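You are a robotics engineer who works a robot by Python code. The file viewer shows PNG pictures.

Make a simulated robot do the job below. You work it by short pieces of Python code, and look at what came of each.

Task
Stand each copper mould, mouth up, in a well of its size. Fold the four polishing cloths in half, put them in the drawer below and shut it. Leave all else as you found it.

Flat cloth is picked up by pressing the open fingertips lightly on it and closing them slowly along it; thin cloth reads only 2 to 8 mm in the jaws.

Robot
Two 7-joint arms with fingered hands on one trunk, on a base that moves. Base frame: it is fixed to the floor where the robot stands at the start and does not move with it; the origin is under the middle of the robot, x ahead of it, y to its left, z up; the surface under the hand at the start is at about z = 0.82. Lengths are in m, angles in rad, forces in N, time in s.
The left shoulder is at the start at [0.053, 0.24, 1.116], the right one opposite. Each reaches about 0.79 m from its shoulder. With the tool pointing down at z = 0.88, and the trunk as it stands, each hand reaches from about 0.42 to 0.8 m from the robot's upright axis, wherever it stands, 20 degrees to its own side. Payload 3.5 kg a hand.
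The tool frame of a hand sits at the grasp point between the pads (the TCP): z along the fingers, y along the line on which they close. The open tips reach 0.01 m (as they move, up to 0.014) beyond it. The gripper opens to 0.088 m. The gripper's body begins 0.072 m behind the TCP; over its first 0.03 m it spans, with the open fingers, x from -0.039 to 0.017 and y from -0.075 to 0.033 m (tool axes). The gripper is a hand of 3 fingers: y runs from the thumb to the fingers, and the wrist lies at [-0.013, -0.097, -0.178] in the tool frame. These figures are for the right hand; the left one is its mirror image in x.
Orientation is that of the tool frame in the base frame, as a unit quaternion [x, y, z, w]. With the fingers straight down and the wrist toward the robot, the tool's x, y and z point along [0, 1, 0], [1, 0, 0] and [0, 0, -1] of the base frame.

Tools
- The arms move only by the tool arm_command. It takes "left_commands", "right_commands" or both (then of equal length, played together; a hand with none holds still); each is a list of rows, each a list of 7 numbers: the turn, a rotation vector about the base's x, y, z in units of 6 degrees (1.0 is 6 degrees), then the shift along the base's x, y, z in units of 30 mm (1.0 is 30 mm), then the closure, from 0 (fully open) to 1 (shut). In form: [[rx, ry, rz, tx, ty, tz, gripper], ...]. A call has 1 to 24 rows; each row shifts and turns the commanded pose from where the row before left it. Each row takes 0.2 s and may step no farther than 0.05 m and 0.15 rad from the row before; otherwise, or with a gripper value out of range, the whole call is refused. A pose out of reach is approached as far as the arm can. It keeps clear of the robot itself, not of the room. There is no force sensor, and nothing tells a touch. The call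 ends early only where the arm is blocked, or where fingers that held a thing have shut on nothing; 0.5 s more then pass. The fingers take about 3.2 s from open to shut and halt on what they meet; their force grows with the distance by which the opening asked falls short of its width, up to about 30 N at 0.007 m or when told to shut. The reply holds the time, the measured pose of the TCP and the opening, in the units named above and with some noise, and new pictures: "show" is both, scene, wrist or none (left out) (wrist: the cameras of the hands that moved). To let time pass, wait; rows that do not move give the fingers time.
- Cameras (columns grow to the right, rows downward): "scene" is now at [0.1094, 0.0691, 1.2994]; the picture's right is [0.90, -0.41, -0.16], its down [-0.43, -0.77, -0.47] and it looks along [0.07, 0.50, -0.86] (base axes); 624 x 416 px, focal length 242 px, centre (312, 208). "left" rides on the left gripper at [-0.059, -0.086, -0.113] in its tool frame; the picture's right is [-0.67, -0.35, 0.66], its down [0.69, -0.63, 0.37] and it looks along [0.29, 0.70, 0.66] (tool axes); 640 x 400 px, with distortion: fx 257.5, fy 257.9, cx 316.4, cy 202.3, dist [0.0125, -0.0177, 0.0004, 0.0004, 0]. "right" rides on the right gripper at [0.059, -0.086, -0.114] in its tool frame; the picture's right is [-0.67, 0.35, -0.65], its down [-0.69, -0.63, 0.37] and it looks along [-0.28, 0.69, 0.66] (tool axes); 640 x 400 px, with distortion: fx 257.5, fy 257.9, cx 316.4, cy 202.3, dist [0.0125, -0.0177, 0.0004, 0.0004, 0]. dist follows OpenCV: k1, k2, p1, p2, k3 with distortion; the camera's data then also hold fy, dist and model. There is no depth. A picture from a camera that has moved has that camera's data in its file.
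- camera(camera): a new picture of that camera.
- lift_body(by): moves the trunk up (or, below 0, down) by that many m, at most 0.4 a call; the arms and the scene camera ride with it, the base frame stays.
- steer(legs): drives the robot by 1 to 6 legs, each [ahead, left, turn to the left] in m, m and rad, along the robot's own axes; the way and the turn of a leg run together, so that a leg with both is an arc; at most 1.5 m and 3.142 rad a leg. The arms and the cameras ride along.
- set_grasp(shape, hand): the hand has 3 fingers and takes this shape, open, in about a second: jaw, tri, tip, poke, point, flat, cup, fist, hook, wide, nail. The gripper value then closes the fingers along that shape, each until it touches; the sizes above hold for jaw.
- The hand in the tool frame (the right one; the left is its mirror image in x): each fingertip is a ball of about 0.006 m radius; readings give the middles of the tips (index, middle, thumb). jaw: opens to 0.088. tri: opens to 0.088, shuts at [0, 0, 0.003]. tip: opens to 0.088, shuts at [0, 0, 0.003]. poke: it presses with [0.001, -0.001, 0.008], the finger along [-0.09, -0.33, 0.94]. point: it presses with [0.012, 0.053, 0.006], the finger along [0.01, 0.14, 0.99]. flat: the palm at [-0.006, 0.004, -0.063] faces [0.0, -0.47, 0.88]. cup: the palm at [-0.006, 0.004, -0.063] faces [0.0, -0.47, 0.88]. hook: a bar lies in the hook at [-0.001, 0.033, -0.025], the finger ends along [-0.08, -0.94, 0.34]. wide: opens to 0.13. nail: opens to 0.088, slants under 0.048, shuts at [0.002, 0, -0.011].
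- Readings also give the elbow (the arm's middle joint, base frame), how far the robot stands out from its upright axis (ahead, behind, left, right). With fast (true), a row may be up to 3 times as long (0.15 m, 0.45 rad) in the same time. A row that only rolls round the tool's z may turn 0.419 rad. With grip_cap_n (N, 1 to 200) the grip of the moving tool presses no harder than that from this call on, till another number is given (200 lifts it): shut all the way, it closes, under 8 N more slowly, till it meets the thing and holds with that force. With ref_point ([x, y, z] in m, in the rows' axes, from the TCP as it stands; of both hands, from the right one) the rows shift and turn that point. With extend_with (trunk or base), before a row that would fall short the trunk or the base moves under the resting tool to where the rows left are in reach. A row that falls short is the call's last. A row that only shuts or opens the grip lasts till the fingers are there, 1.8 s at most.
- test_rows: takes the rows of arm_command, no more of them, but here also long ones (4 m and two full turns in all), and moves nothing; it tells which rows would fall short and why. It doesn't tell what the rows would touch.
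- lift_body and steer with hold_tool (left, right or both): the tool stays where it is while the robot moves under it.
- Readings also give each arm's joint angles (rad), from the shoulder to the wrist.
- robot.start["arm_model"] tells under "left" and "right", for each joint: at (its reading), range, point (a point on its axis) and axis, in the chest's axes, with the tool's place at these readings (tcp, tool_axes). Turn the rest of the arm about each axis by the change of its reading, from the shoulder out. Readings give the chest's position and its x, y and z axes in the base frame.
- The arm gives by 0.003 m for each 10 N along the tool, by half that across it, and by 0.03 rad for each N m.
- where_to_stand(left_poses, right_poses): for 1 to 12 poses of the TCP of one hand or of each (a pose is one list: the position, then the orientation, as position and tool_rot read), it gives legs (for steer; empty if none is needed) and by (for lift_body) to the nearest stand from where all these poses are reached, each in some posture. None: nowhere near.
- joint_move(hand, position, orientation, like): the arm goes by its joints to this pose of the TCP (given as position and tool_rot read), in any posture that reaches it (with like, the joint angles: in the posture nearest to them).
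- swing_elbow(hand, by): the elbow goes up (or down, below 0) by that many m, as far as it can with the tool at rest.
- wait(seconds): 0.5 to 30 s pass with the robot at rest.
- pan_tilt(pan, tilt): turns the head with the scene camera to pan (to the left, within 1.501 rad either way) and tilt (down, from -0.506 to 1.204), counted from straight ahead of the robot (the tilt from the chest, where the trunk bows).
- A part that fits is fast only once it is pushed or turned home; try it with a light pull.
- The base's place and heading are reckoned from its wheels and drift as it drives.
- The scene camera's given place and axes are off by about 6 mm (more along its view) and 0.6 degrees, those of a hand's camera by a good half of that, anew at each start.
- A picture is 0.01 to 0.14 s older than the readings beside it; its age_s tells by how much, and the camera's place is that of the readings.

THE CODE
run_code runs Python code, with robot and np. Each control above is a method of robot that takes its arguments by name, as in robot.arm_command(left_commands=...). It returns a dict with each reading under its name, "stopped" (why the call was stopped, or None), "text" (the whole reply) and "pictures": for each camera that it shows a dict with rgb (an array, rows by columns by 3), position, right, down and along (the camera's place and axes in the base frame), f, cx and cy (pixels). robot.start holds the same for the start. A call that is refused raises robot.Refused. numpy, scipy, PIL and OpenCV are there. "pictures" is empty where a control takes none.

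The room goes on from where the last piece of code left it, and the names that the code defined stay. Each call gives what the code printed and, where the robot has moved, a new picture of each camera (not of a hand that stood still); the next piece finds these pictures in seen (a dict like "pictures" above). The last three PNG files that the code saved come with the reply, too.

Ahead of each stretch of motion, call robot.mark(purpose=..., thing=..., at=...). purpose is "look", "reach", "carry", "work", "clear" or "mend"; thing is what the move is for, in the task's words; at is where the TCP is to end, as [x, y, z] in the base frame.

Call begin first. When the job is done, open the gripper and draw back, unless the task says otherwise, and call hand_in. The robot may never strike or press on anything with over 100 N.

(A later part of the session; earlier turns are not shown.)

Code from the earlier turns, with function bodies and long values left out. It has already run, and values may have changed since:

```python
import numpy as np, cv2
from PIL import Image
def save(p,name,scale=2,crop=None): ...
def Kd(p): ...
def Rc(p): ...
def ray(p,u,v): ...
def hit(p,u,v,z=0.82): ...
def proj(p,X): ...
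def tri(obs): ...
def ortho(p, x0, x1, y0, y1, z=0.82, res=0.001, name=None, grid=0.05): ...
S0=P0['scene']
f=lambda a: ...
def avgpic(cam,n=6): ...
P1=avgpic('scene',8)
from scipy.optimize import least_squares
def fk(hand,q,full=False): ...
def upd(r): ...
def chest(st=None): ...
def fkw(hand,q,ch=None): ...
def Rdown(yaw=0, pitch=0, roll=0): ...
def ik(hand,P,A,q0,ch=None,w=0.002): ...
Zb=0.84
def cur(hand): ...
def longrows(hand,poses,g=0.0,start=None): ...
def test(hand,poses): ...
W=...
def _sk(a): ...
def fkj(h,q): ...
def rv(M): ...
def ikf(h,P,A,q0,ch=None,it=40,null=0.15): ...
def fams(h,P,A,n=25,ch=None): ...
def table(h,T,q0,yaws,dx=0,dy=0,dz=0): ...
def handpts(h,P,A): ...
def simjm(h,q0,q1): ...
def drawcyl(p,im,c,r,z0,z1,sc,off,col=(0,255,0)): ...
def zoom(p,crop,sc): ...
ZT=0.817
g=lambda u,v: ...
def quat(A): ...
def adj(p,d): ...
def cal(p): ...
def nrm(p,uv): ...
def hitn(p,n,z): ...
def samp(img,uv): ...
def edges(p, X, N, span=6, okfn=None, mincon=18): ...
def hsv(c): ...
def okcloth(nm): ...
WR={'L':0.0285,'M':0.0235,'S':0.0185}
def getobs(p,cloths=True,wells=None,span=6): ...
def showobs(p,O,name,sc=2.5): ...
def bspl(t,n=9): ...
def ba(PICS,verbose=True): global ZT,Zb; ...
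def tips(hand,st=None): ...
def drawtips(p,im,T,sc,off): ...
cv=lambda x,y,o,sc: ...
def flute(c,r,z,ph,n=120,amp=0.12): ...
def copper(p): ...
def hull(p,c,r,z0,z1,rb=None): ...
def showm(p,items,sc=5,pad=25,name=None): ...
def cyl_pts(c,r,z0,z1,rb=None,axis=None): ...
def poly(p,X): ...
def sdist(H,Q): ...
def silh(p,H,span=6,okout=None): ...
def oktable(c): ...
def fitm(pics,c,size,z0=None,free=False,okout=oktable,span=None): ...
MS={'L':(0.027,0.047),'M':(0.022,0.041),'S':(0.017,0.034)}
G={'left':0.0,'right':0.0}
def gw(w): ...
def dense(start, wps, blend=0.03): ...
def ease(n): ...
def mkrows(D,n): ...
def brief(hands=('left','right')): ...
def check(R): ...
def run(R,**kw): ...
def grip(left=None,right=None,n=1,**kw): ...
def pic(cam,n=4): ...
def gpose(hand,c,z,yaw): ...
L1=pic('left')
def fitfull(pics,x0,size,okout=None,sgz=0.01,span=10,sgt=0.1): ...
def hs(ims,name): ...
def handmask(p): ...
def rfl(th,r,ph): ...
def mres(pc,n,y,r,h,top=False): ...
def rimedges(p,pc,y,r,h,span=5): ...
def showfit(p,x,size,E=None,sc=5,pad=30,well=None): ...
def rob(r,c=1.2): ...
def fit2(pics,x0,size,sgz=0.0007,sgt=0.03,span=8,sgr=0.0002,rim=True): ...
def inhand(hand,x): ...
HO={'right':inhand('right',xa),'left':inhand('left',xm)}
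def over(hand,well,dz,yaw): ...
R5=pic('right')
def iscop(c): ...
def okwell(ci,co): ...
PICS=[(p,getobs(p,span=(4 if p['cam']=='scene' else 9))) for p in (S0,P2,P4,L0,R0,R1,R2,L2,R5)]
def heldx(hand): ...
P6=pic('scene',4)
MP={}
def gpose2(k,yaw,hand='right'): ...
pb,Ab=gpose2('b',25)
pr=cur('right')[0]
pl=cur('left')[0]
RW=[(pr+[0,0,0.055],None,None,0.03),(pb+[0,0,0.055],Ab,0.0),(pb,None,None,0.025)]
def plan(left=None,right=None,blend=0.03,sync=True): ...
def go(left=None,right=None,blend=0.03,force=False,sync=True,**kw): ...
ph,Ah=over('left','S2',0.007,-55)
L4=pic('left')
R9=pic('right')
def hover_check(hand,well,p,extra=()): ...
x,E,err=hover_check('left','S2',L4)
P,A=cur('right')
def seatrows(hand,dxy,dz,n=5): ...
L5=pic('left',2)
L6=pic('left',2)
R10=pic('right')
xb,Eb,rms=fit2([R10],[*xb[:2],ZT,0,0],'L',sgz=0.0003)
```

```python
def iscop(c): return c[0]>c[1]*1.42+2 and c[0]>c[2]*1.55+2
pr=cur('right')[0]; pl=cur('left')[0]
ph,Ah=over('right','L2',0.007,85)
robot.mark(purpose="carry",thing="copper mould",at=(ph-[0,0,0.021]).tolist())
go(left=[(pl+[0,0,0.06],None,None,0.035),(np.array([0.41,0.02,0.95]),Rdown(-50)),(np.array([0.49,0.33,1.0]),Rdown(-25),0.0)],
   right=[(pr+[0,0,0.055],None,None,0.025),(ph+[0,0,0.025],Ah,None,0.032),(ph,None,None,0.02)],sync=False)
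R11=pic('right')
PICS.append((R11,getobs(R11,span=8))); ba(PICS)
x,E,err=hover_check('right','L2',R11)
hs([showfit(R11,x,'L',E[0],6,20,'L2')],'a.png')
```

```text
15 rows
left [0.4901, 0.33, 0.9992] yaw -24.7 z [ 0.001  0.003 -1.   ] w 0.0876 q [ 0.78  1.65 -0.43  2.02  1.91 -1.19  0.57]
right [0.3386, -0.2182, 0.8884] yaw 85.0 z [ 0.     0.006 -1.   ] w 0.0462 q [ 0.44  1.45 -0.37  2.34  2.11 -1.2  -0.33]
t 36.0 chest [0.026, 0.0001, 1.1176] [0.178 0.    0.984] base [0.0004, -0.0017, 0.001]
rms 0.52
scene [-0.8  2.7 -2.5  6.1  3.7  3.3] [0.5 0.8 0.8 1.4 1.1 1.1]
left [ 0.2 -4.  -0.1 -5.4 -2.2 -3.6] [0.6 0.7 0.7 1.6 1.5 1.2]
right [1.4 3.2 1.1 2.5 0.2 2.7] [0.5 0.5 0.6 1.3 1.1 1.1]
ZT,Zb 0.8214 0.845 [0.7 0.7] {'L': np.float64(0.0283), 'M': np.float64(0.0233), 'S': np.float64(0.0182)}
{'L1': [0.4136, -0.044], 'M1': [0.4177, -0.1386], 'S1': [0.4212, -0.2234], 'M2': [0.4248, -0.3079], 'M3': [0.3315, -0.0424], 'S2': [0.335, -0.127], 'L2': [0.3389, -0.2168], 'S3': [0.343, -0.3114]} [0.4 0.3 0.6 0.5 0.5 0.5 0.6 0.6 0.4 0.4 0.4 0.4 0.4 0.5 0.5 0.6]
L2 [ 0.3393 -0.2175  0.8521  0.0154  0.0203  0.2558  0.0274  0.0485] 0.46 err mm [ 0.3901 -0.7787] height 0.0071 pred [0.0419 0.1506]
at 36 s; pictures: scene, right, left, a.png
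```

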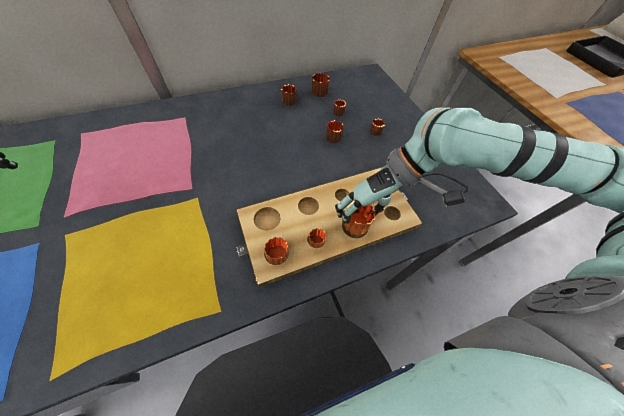

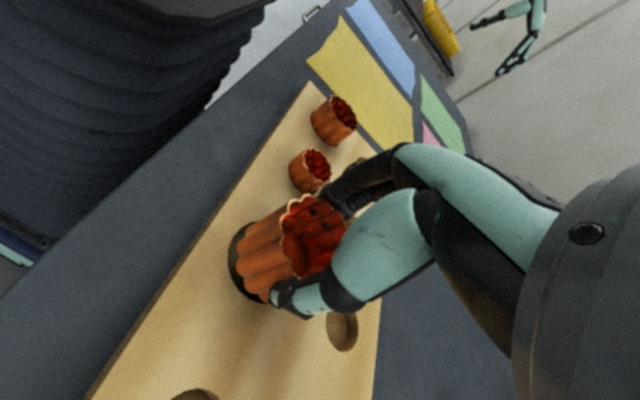

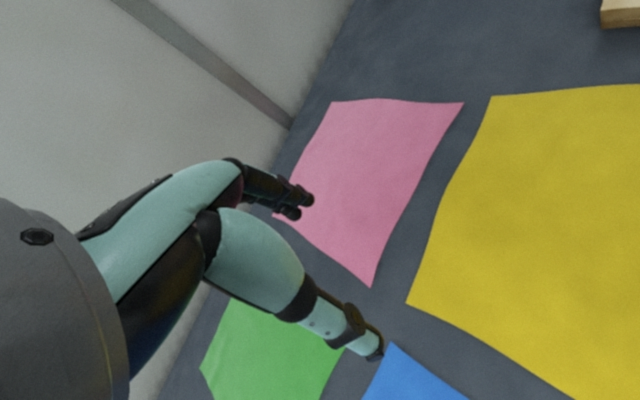

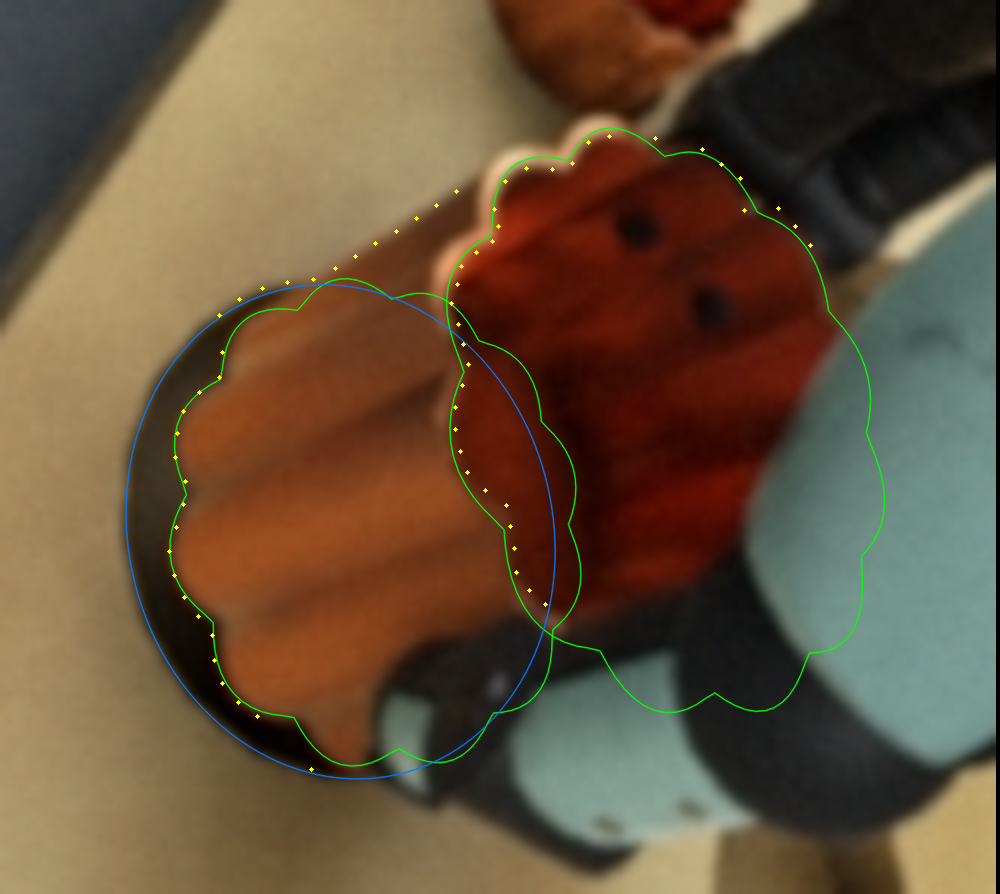

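```python
def seat(hand,well,x,err):
    dz=x[2]-(Zb-0.0137)
    ok=run({hand:seatrows(hand,-err,dz)}); a=pic(hand,2)
    P=cur(hand)[0]; robot.mark(purpose="clear",thing="copper mould",at=(P+[0,0,0.05]).tolist())
    grip(**{hand:gw(2*MS[well[0]][0]+0.018)}); b=pic(hand,2)
    return [zoom(a,(210,180,370,330),3),zoom(b,(210,180,370,330),3)]
def reach(k,yaw,lift=0.055,**kw):
    pg,Ag=gpose2(k,yaw); pr=cur('right')[0]; sz=MP[k][1]
    robot.mark(purpose="reach",thing="copper mould",at=pg.tolist())
    go(right=[(pr+[0,0,lift],None,None,0.03),(np.r_[pg[:2],max(pg[2]+0.05,0.905)],Ag,gw(min(0.088,2*MS[sz][0]+0.032))),(pg,None,None,0.025)],**kw)
    p=pic('right'); x,E,rms=fit2([p],[*MP[k][0],ZT,0,0],sz,sgz=0.0003,sgt=0.01); P,A=cur('right'); o=A.T@(x[:3]-P); print(k,x,rms,'in tool',o)
    return p,x,E,o
ims=seat('right','L2',x,err)
p,xk,E,o=reach('d',20)
hs(ims+[showfit(p,xk,'S',E[0],4,25)],'a.png')
```

```text
right width 0.0715 [[0.0054, 0.0426, 0.0028], [-0.0089, 0.0418, 0.003], [-0.0002, -0.0427, 0.0024]]
14 rows
right [0.6132, -0.4157, 0.8498] yaw 19.7 z [-0.002  0.001 -1.   ] w 0.0665 q [ 0.84  1.17 -0.57  1.29  1.71 -1.09  0.09]
t 41.9 chest [0.0268, -0.0001, 1.1176] [ 0.179 -0.     0.984] base [0.0004, -0.0017, 0.001]
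d [ 0.6132 -0.4156  0.8213  0.0063  0.0051  0.0291  0.0171  0.0336] 0.28 in tool [0.0001 0.0001 0.0285]
at 42 s; pictures: scene, right, a.png
```

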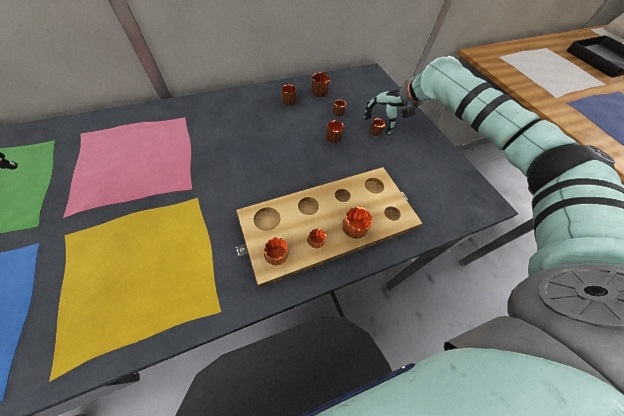

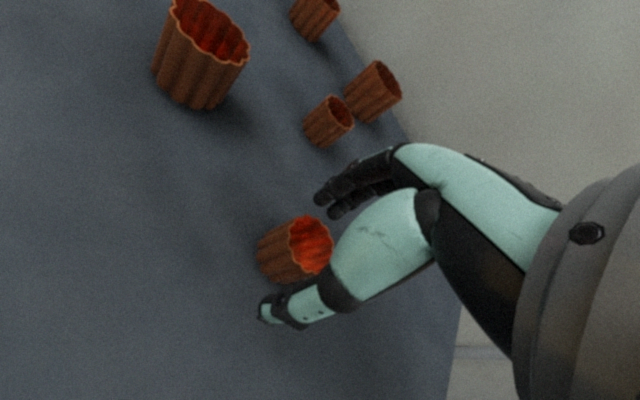

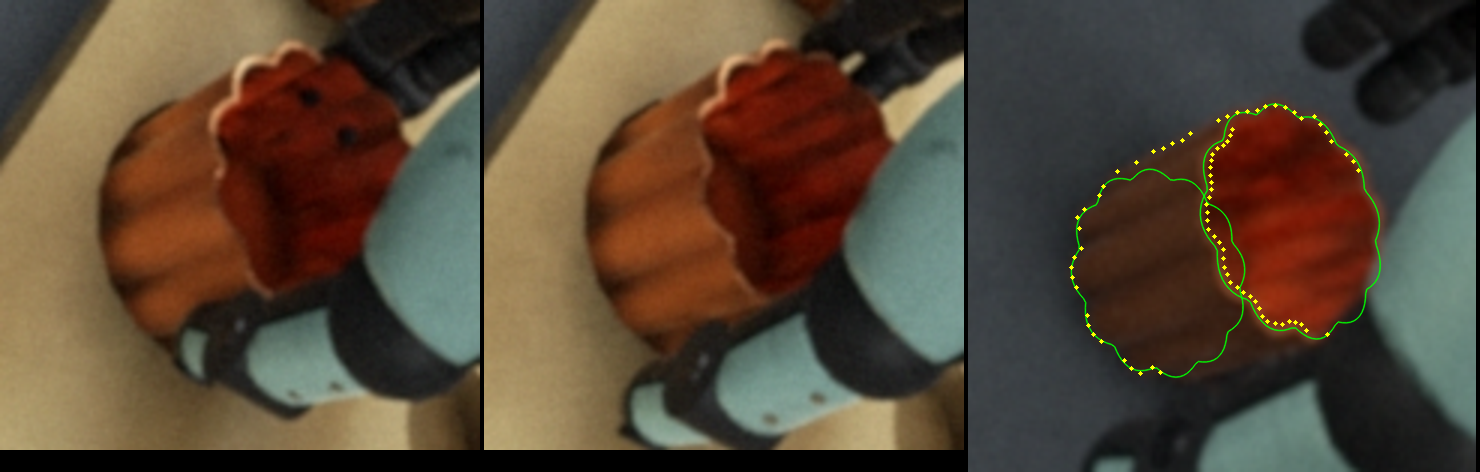

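```python
R12=p
for k in 'cefg':
    c,sz=MP[k]; x_,E_,rms=fit2([R12,P6],[*c,ZT,0,0],sz,sgz=0.0002,sgt=0.003); print(k,c,x_,rms); MP[k]=(x_[:2],sz)
def take(k,xk):
    sz=MP[k][1]; grip(right=1,grip_cap_n=10); p=pic('right')
    x,E,rms=fit2([p],[*xk[:2],ZT,0,0],sz,sgz=0.0003); HO['right']=inhand('right',x); print('held',x,rms,HO['right']); return showfit(p,x,sz,E[0],4,25)
def carry(well,yaw,via=None,lift=0.055,**kw):
    pr=cur('right')[0]; ph,Ah=over('right',well,0.007,yaw)
    robot.mark(purpose="carry",thing="copper mould",at=(ph-[0,0,0.021]).tolist())
    go(right=[(pr+[0,0,lift],None,None,0.03)]+(via or [])+[(ph+[0,0,0.025],Ah),(ph,None,None,0.02)],**kw)
    p=pic('right'); x,E,err=hover_check('right',well,p); return x,err,showfit(p,x,well[0],E[0],6,20,well)
im=take('d',xk)
x,err,im2=carry('S3',70)
hs([im,im2],'a.png')
```

```text
c [ 0.6231 -0.287 ] [ 0.6239 -0.285   0.8216 -0.0028  0.0034  0.1697  0.0221  0.0422] 0.62
e [ 0.7224 -0.3435] [ 0.7231 -0.3426  0.8215  0.0002  0.0016  0.1421  0.0171  0.0344] 0.53
f [ 0.8143 -0.214 ] [ 0.814  -0.2118  0.8216 -0.0008 -0.      0.3012  0.022   0.0421] 0.42
g [ 0.8359 -0.3247] [ 0.8362 -0.3228  0.8216 -0.0004  0.0004 -0.2376  0.027   0.0483] 0.31
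right width 0.0266 [[0.0047, 0.0187, 0.0043], [-0.0087, 0.018, 0.003], [-0.0004, -0.0233, 0.0034]]
held [ 0.6133 -0.4155  0.8214  0.012  -0.0031  0.0986  0.0172  0.034 ] 0.22 (array([0.0001, 0.0004, 0.0287]), array([-0.0103, -0.007 , -0.9999]))
11 rows
right [0.3428, -0.3115, 0.8812] yaw 70.3 z [-0.001 -0.004 -1.   ] w 0.0273 q [-0.19  1.62  0.13  2.22  2.22 -1.   -0.57]
t 47.1 chest [0.0253, -0.0001, 1.1194] [ 0.176 -0.     0.984] base [0.0004, -0.0017, 0.001]
S3 [ 0.343  -0.3115  0.8525 -0.0058  0.0242  0.4425  0.0172  0.034 ] 0.26 err mm [ 0.045  -0.0822] height 0.0075 pred [-0.1745  0.1892]
at 47 s; pictures: scene, right, a.png
```

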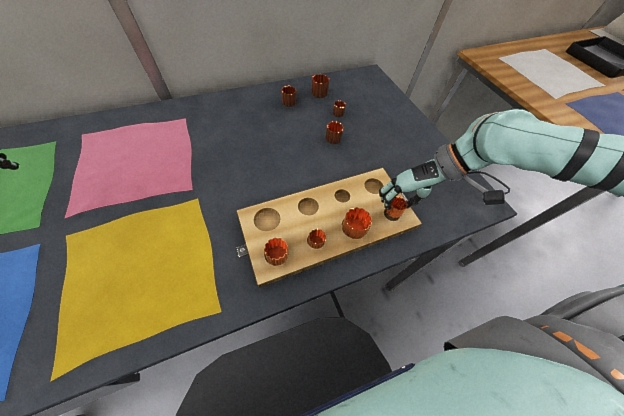

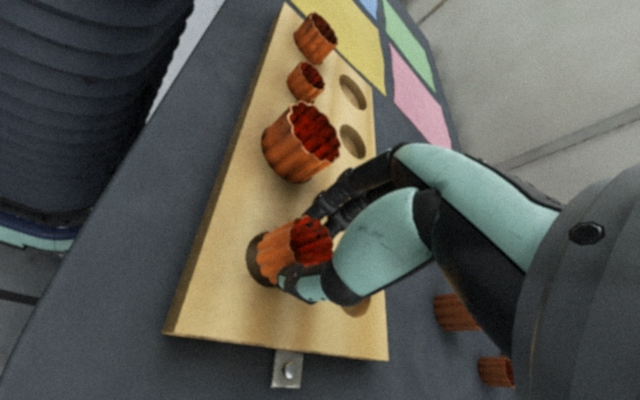

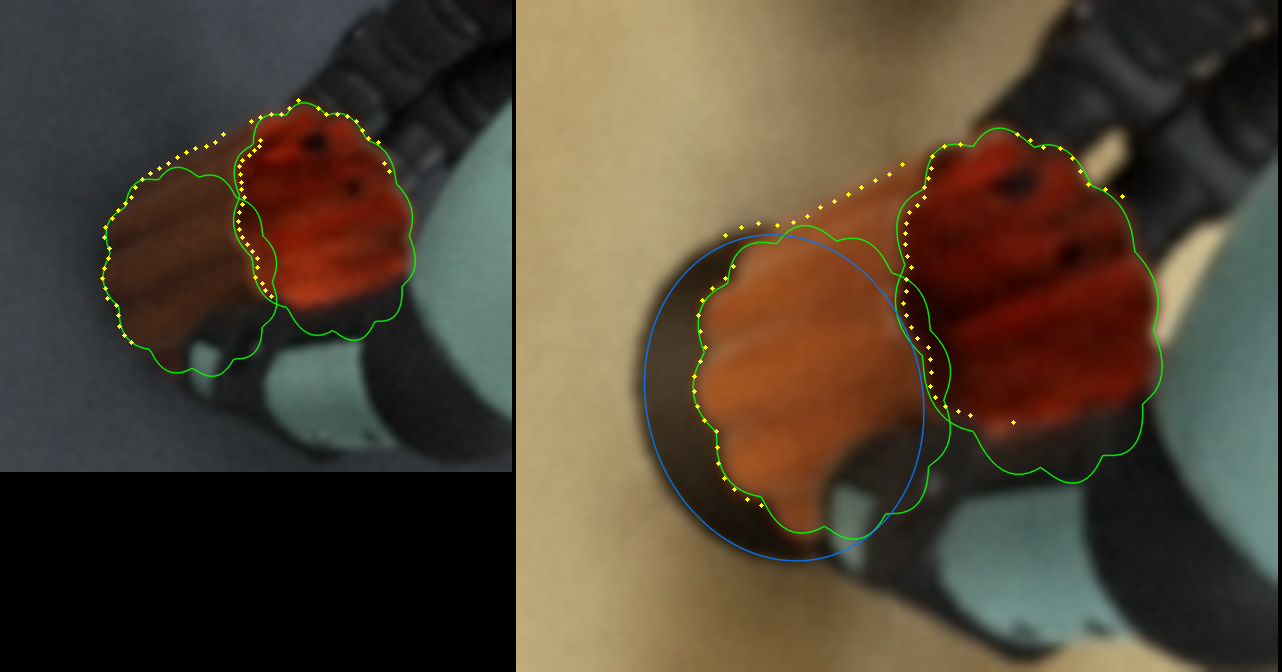

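```python
def localwell(p,well):
    pc=cal(p); th=np.linspace(0,2*np.pi,90,endpoint=False); N=np.c_[np.cos(th),np.sin(th),0*th]
    e=edges(pc,np.array([*W[well],Zb])+N*WR[well[0]],N,span=6,okfn=lambda ci,co:(12<hsv(co)[0]<28 and hsv(co)[1]>50 and hsv(co)[2]>hsv(ci)[2]+20 and not iscop(co) and hsv(ci)[2]<80 and ci[0]<1.6*ci[1]+6))
    m=handmask(p); e=e[~m[e[:,2].round().astype(int),e[:,1].round().astype(int)]]
    if len(e)<8: print('few rim points'); return np.array(W[well])
    X=hitn(pc,nrm(p,e[:,1:3]),Zb)[:,:2]
    so=least_squares(lambda y:np.r_[rob((np.linalg.norm(X-y[:2],axis=1)-y[2])/0.0003),(y[2]-WR[well[0]]-0.0002)/0.0001,(y[:2]-W[well])/0.0005],[*W[well],WR[well[0]]],x_scale=1e-3)
    print('rim',len(e),'shift mm',(so.x[:2]-W[well])*1e3,so.x[2]); return so.x[:2]
R13=pic('right'); wc=localwell(R13,'S3'); err=x[:2]-wc
_=localwell(R11,'L2'); _=localwell(R5,'M3')
ims=seat('right','S3',x,err)
p,xk,E,o=reach('c',20)
hs(ims+[showfit(p,xk,'M',E[0],4,25)],'a.png')
```

```text
rim 37 shift mm [-0.9043 -0.0401] 0.01847392589861236
rim 36 shift mm [-0.2164  0.1567] 0.028507199914071184
rim 34 shift mm [0.0124 0.355 ] 0.02345732973634514
right width 0.0517 [[0.0051, 0.0318, 0.0033], [-0.0098, 0.0319, 0.0045], [0.0, -0.033, 0.0034]]
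12 rows
right [0.624, -0.2839, 0.8556] yaw 20.4 z [ 0.001  0.002 -1.   ] w 0.0767 q [ 0.98  1.05 -0.71  1.5   1.44 -1.16  0.54]
t 52.5 chest [0.0275, 0.0003, 1.1159] [0.181 0.    0.983] base [0.0004, -0.0017, 0.001]
c [ 0.6239 -0.2864  0.8214  0.0097  0.0117  0.1409  0.0224  0.0419] 0.28 in tool [-0.0023 -0.0011  0.0342]
at 53 s; pictures: scene, right, a.png
```

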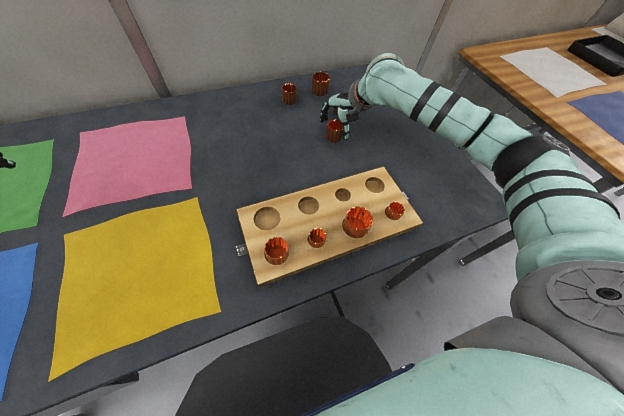

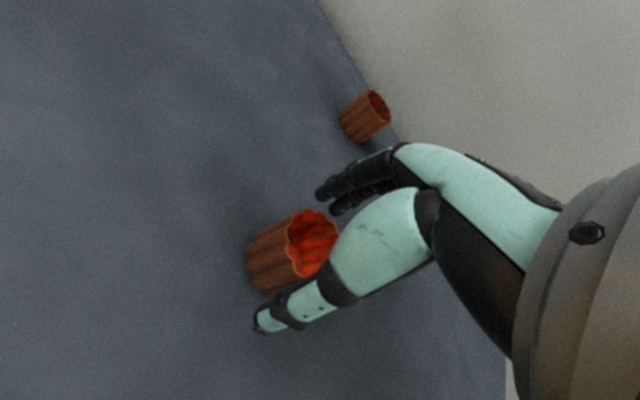

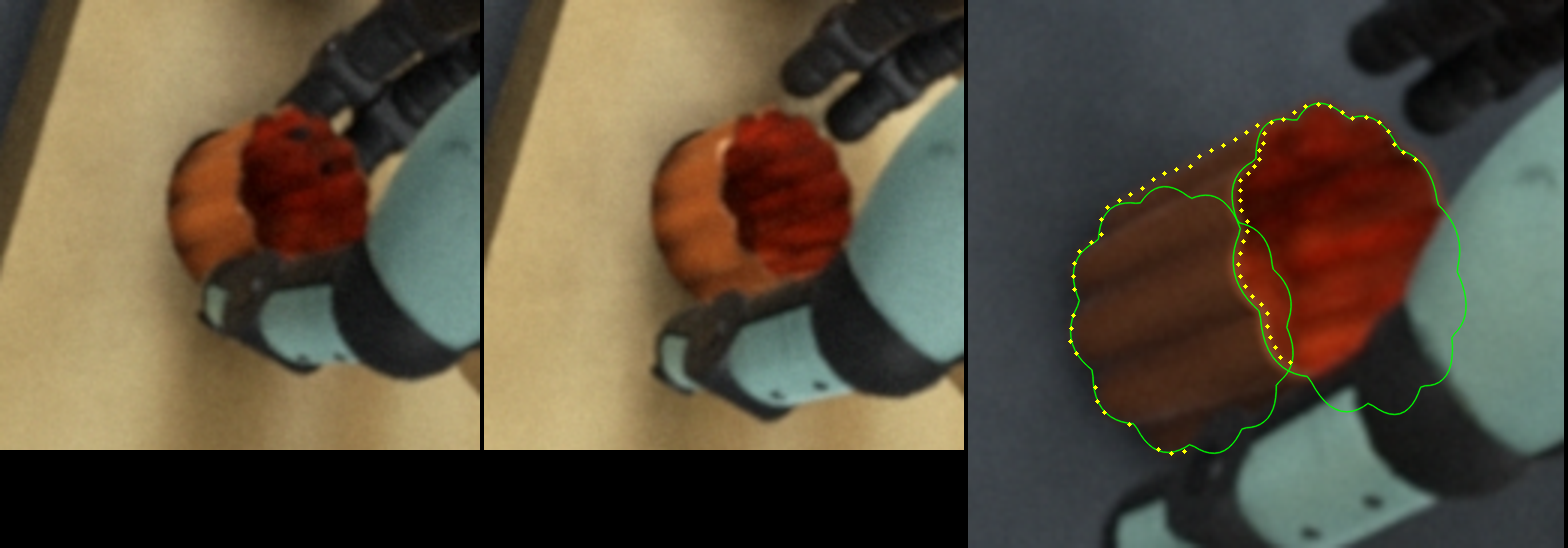

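```python
def carry(well,yaw,via=None,lift=0.055,**kw):
    pr=cur('right')[0]; ph,Ah=over('right',well,0.007,yaw)
    robot.mark(purpose="carry",thing="copper mould",at=(ph-[0,0,0.021]).tolist())
    go(right=[(pr+[0,0,lift],None,None,0.03)]+(via or [])+[(ph+[0,0,0.025],Ah),(ph,None,None,0.02)],**kw)
    p=pic('right'); x,E,err=hover_check('right',well,p); err=x[:2]-localwell(p,well); print('err',err*1e3); return x,err,showfit(p,x,well[0],E[0],6,20,well)
im=take('c',xk)
x,err,im2=carry('M2',60)
hs([im,im2],'a.png')
```

```text
right width 0.0375 [[0.005, 0.0233, 0.0029], [-0.0091, 0.0232, 0.0031], [-0.0006, -0.0289, 0.0032]]
held [ 0.6246 -0.2855  0.8214  0.0222  0.0043  0.1456  0.0225  0.042 ] 0.2 (array([-0.0017,  0.0002,  0.034 ]), array([-0.0212, -0.0021, -0.9998]))
10 rows
right [0.4236, -0.3068, 0.886] yaw 59.4 z [ 0.005  0.003 -1.   ] w 0.0368 q [ 0.37  1.54 -0.32  2.06  2.08 -1.03 -0.29]
t 57.4 chest [0.0259, -0.0001, 1.1186] [ 0.178 -0.     0.984] base [0.0004, -0.0017, 0.001]
M2 [ 0.4241 -0.3078  0.8521  0.0133  0.025   0.3125  0.0225  0.0423] 0.23 err mm [-0.6862  0.1282] height 0.0071 pred [0.5419 0.5159]
rim 39 shift mm [-0.4698 -0.3002] 0.023448886755409154
err [-0.2165  0.4284]
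at 57 s; pictures: scene, right, a.png
```

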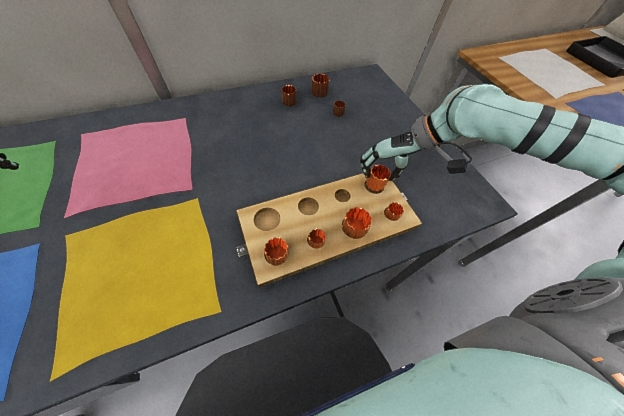

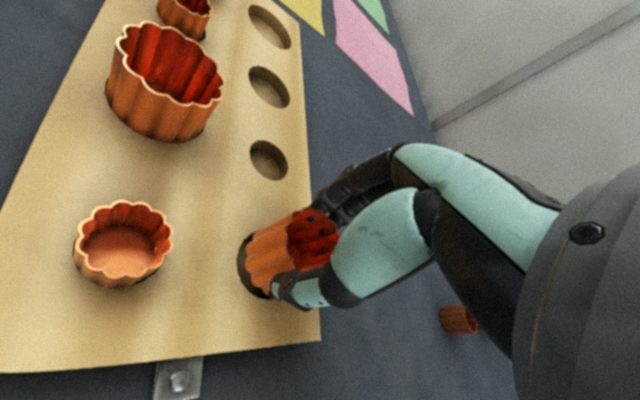

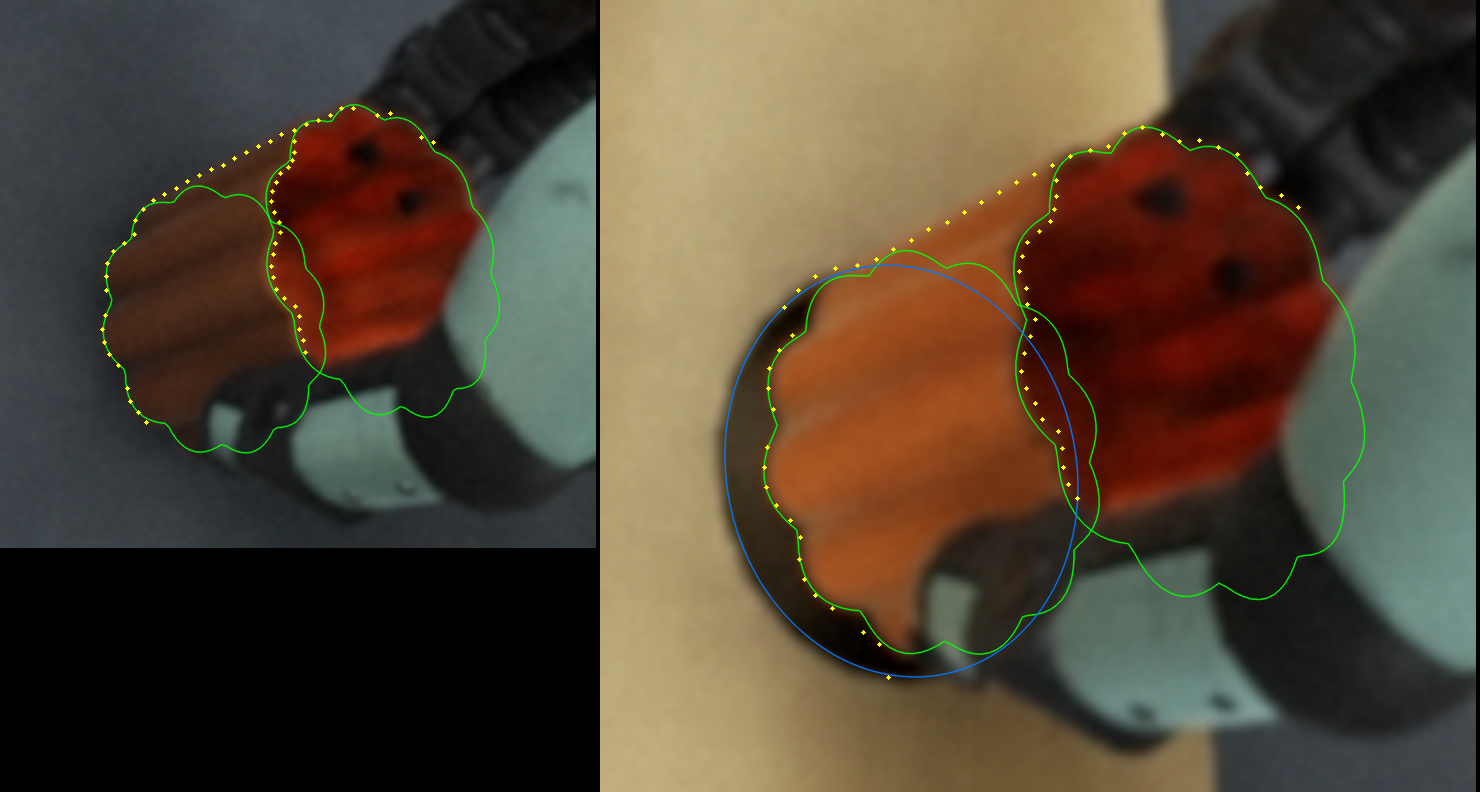

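```python
ims=seat('right','M2',x,err)
MP['e']=(np.array([0.7231,-0.3435]),'S')
p,xk,E,o=reach('e',0)
hs(ims+[showfit(p,xk,'S',E[0],4,25)],'a.png')
```

```text
right width 0.0636 [[0.0059, 0.0367, 0.0026], [-0.0088, 0.0366, 0.0038], [0.0005, -0.0389, 0.0036]]
13 rows
right [0.725, -0.3425, 0.8507] yaw 0.4 z [-0.007  0.001 -1.   ] w 0.0664 q [ 1.23  0.79 -0.76  0.8   1.35 -1.09  0.49]
t 63.1 chest [0.0269, 0.0005, 1.1186] [0.178 0.    0.984] base [0.0004, -0.0017, 0.001]
e [ 0.7217 -0.3436  0.8213  0.0067 -0.0025  0.0343  0.0171  0.0338] 0.26 in tool [-0.0012 -0.0031  0.0294]
at 63 s; pictures: scene, right, a.png
```

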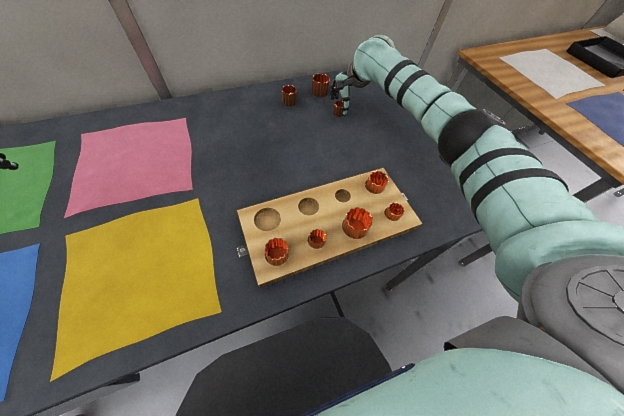

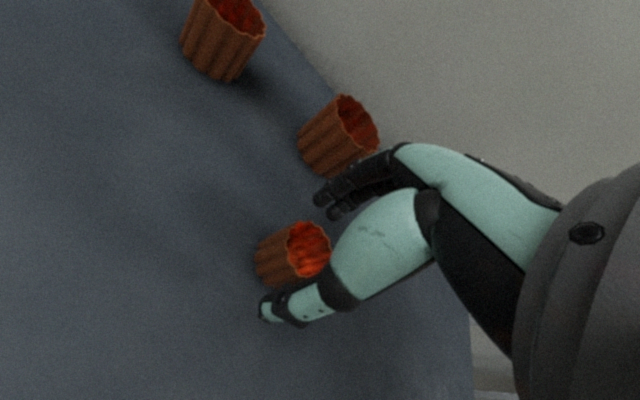

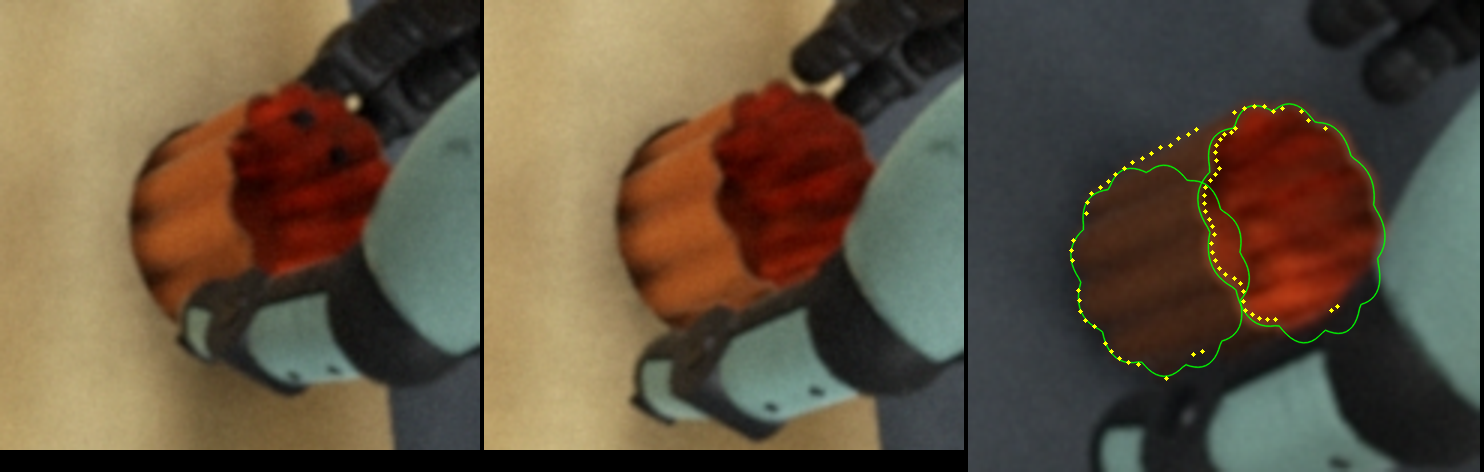

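```python
R14=p
for k in 'fg':
    c,sz=MP[k]; x_,E_,rms=fit2([R14,R12],[*c,ZT,0,0],sz,sgz=0.0002,sgt=0.003); print(k,c,x_,rms); MP[k]=(x_[:2],sz)
im=take('e',xk)
x,err,im2=carry('S1',65)
hs([im,im2],'a.png')
for k in 'fg':
    print(robot.where_to_stand(right_poses=[[*gpose2(k,0)[0],*quat(Rdown(0))]])['text'])
    print(test('right',[((0.6,-0.2,0.92),Rdown(0)),(gpose2(k,0)[0]+[0,0,0.05],Rdown(0)),(gpose2(k,0)[0],Rdown(0))]))
print(robot.where_to_stand(right_poses=[[*gpose2(k,0)[0],*quat(Rdown(0))] for k in 'fg']+[[*W[w],0.87,*quat(Rdown(75))] for w in('M1','L1')])['text'])
```

```text
f [ 0.814  -0.2118] [ 0.8146 -0.2118  0.8215 -0.0007  0.0037  0.2101  0.0222  0.0427] 0.54
g [ 0.8362 -0.3228] [ 0.8361 -0.3233  0.8216  0.0016  0.0058  0.2776  0.0268  0.0485] 0.57
right width 0.0269 [[0.0046, 0.0175, 0.0035], [-0.01, 0.0173, 0.0047], [0.0005, -0.0236, 0.002]]
held [ 0.7243 -0.3437  0.8214  0.0124 -0.0036  0.0174  0.0172  0.0338] 0.25 (array([-0.0011, -0.0005,  0.029 ]), array([-0.0081, -0.0107, -0.9999]))
13 rows
right [0.4194, -0.2222, 0.8815] yaw 64.7 z [ 0.  0. -1.] w 0.0265 q [ 0.63  1.35 -0.52  2.17  1.87 -1.14  0.  ]
t 68.4 chest [0.0261, 0.0001, 1.1185] [0.178 0.    0.984] base [0.0004, -0.0017, 0.001]
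S1 [ 0.4204 -0.2241  0.8525 -0.0125  0.0055  0.1239  0.0173  0.0342] 0.35 err mm [-0.8009 -0.7732] height 0.0076 pred [-1.0563  0.2729]
rim 36 shift mm [-0.0849 -0.0434] 0.01847224709565648
err [-0.716  -0.7297]
legs: [[0.075, 0.0, 0.0], [0.0, 0.0, 0.524]]
by: 0.0
right hand would fall short: row 2, 3 (row 2: the arm is stretched; short by 0.044 m and 0.0 rad; the last pose is in reach with the trunk moved by -0.1 m; with extend_with the robot looks for a place from which the rows are in reach)
right fingertips at the last pose, as now bent (base frame): [[0.833, -0.205, 0.852], [0.833, -0.221, 0.852], [0.792, -0.211, 0.852]]
legs: [[0.075, -0.15, 0.0], [0.0, 0.0, 0.262]]
by: -0.1
right hand would fall short: row 2, 3 (row 2: the arm is stretched; short by 0.077 m and 0.0 rad; no clear posture reaches the last pose from here; it does with the base 0.1 m ahead and 0.0 to the left and the trunk moved by -0.15; with extend_with the robot looks for a place from which the rows are in reach)
right fingertips at the last pose, as now bent (base frame): [[0.854, -0.316, 0.856], [0.854, -0.332, 0.856], [0.813, -0.323, 0.856]]
legs: [[0.075, -0.225, 0.0], [0.0, 0.0, 0.262]]
by: -0.1
at 68 s; pictures: scene, right, a.png
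```

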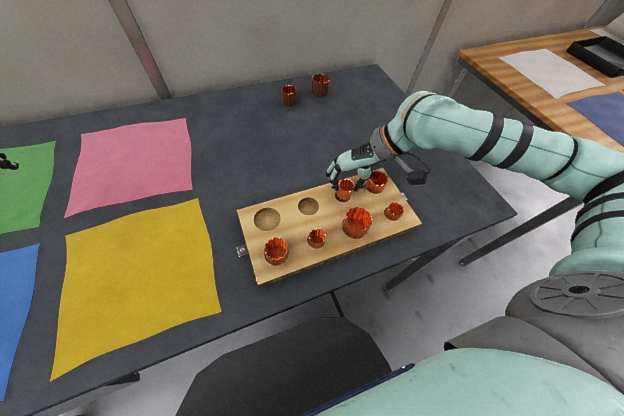

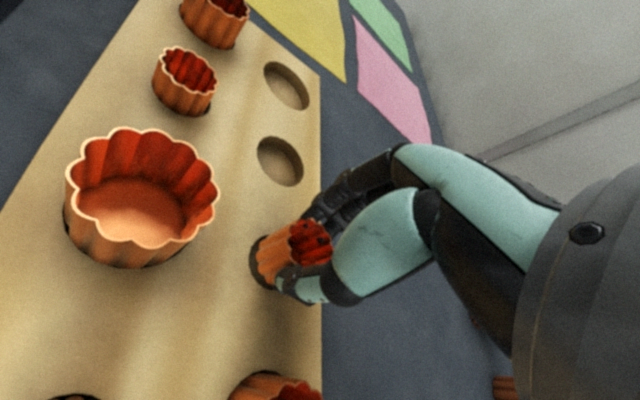

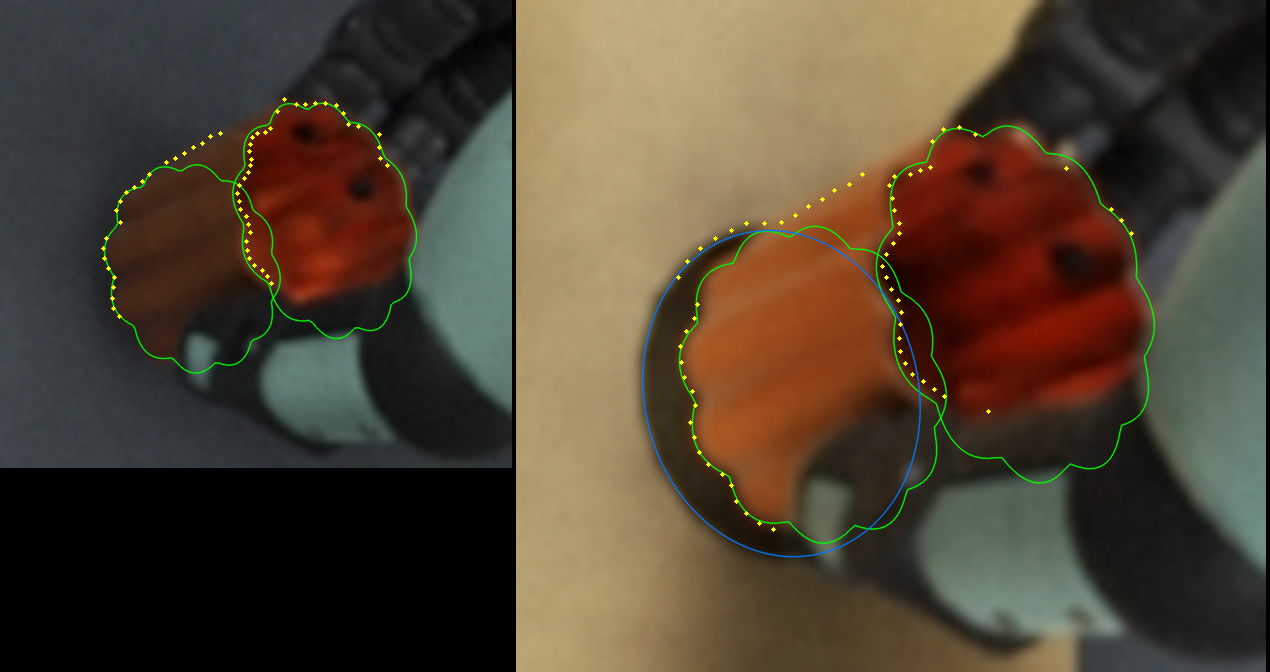

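```python
ims=seat('right','S1',x,err); hs(ims,'c.png')
def gam(p,g=0.5): q=dict(p); q['rgb']=(255*(p['rgb']/255.)**g).astype(np.uint8); return q
Image.fromarray(np.vstack([np.hstack([zoom(gam(R5),(0,0,400,300),2),zoom(gam(R11),(0,0,400,300),2)]),np.hstack([zoom(gam(R13),(0,0,400,300),2),zoom(gam(L1),(240,0,640,300),2)])])).save('a.png')
Image.fromarray(np.hstack([zoom(gam(S0),(330,260,500,416),5),zoom(gam(P1),(160,260,410,416),5)])).save('b.png')
print(R5['position'],R11['position'],R13['position'],L1['position'],L4['position'])
```

```text
right width 0.0531 [[0.0055, 0.0321, 0.0039], [-0.01, 0.032, 0.0046], [0.0003, -0.0329, 0.0027]]
[ 0.2649 -0.1216  0.998 ] [ 0.2722 -0.2987  1.0013] [ 0.2583 -0.3713  0.9949] [0.1885 0.4207 0.9649] [ 0.2382 -0.0906  0.9941]
at 71 s; pictures: scene, right, c.png, a.png
```

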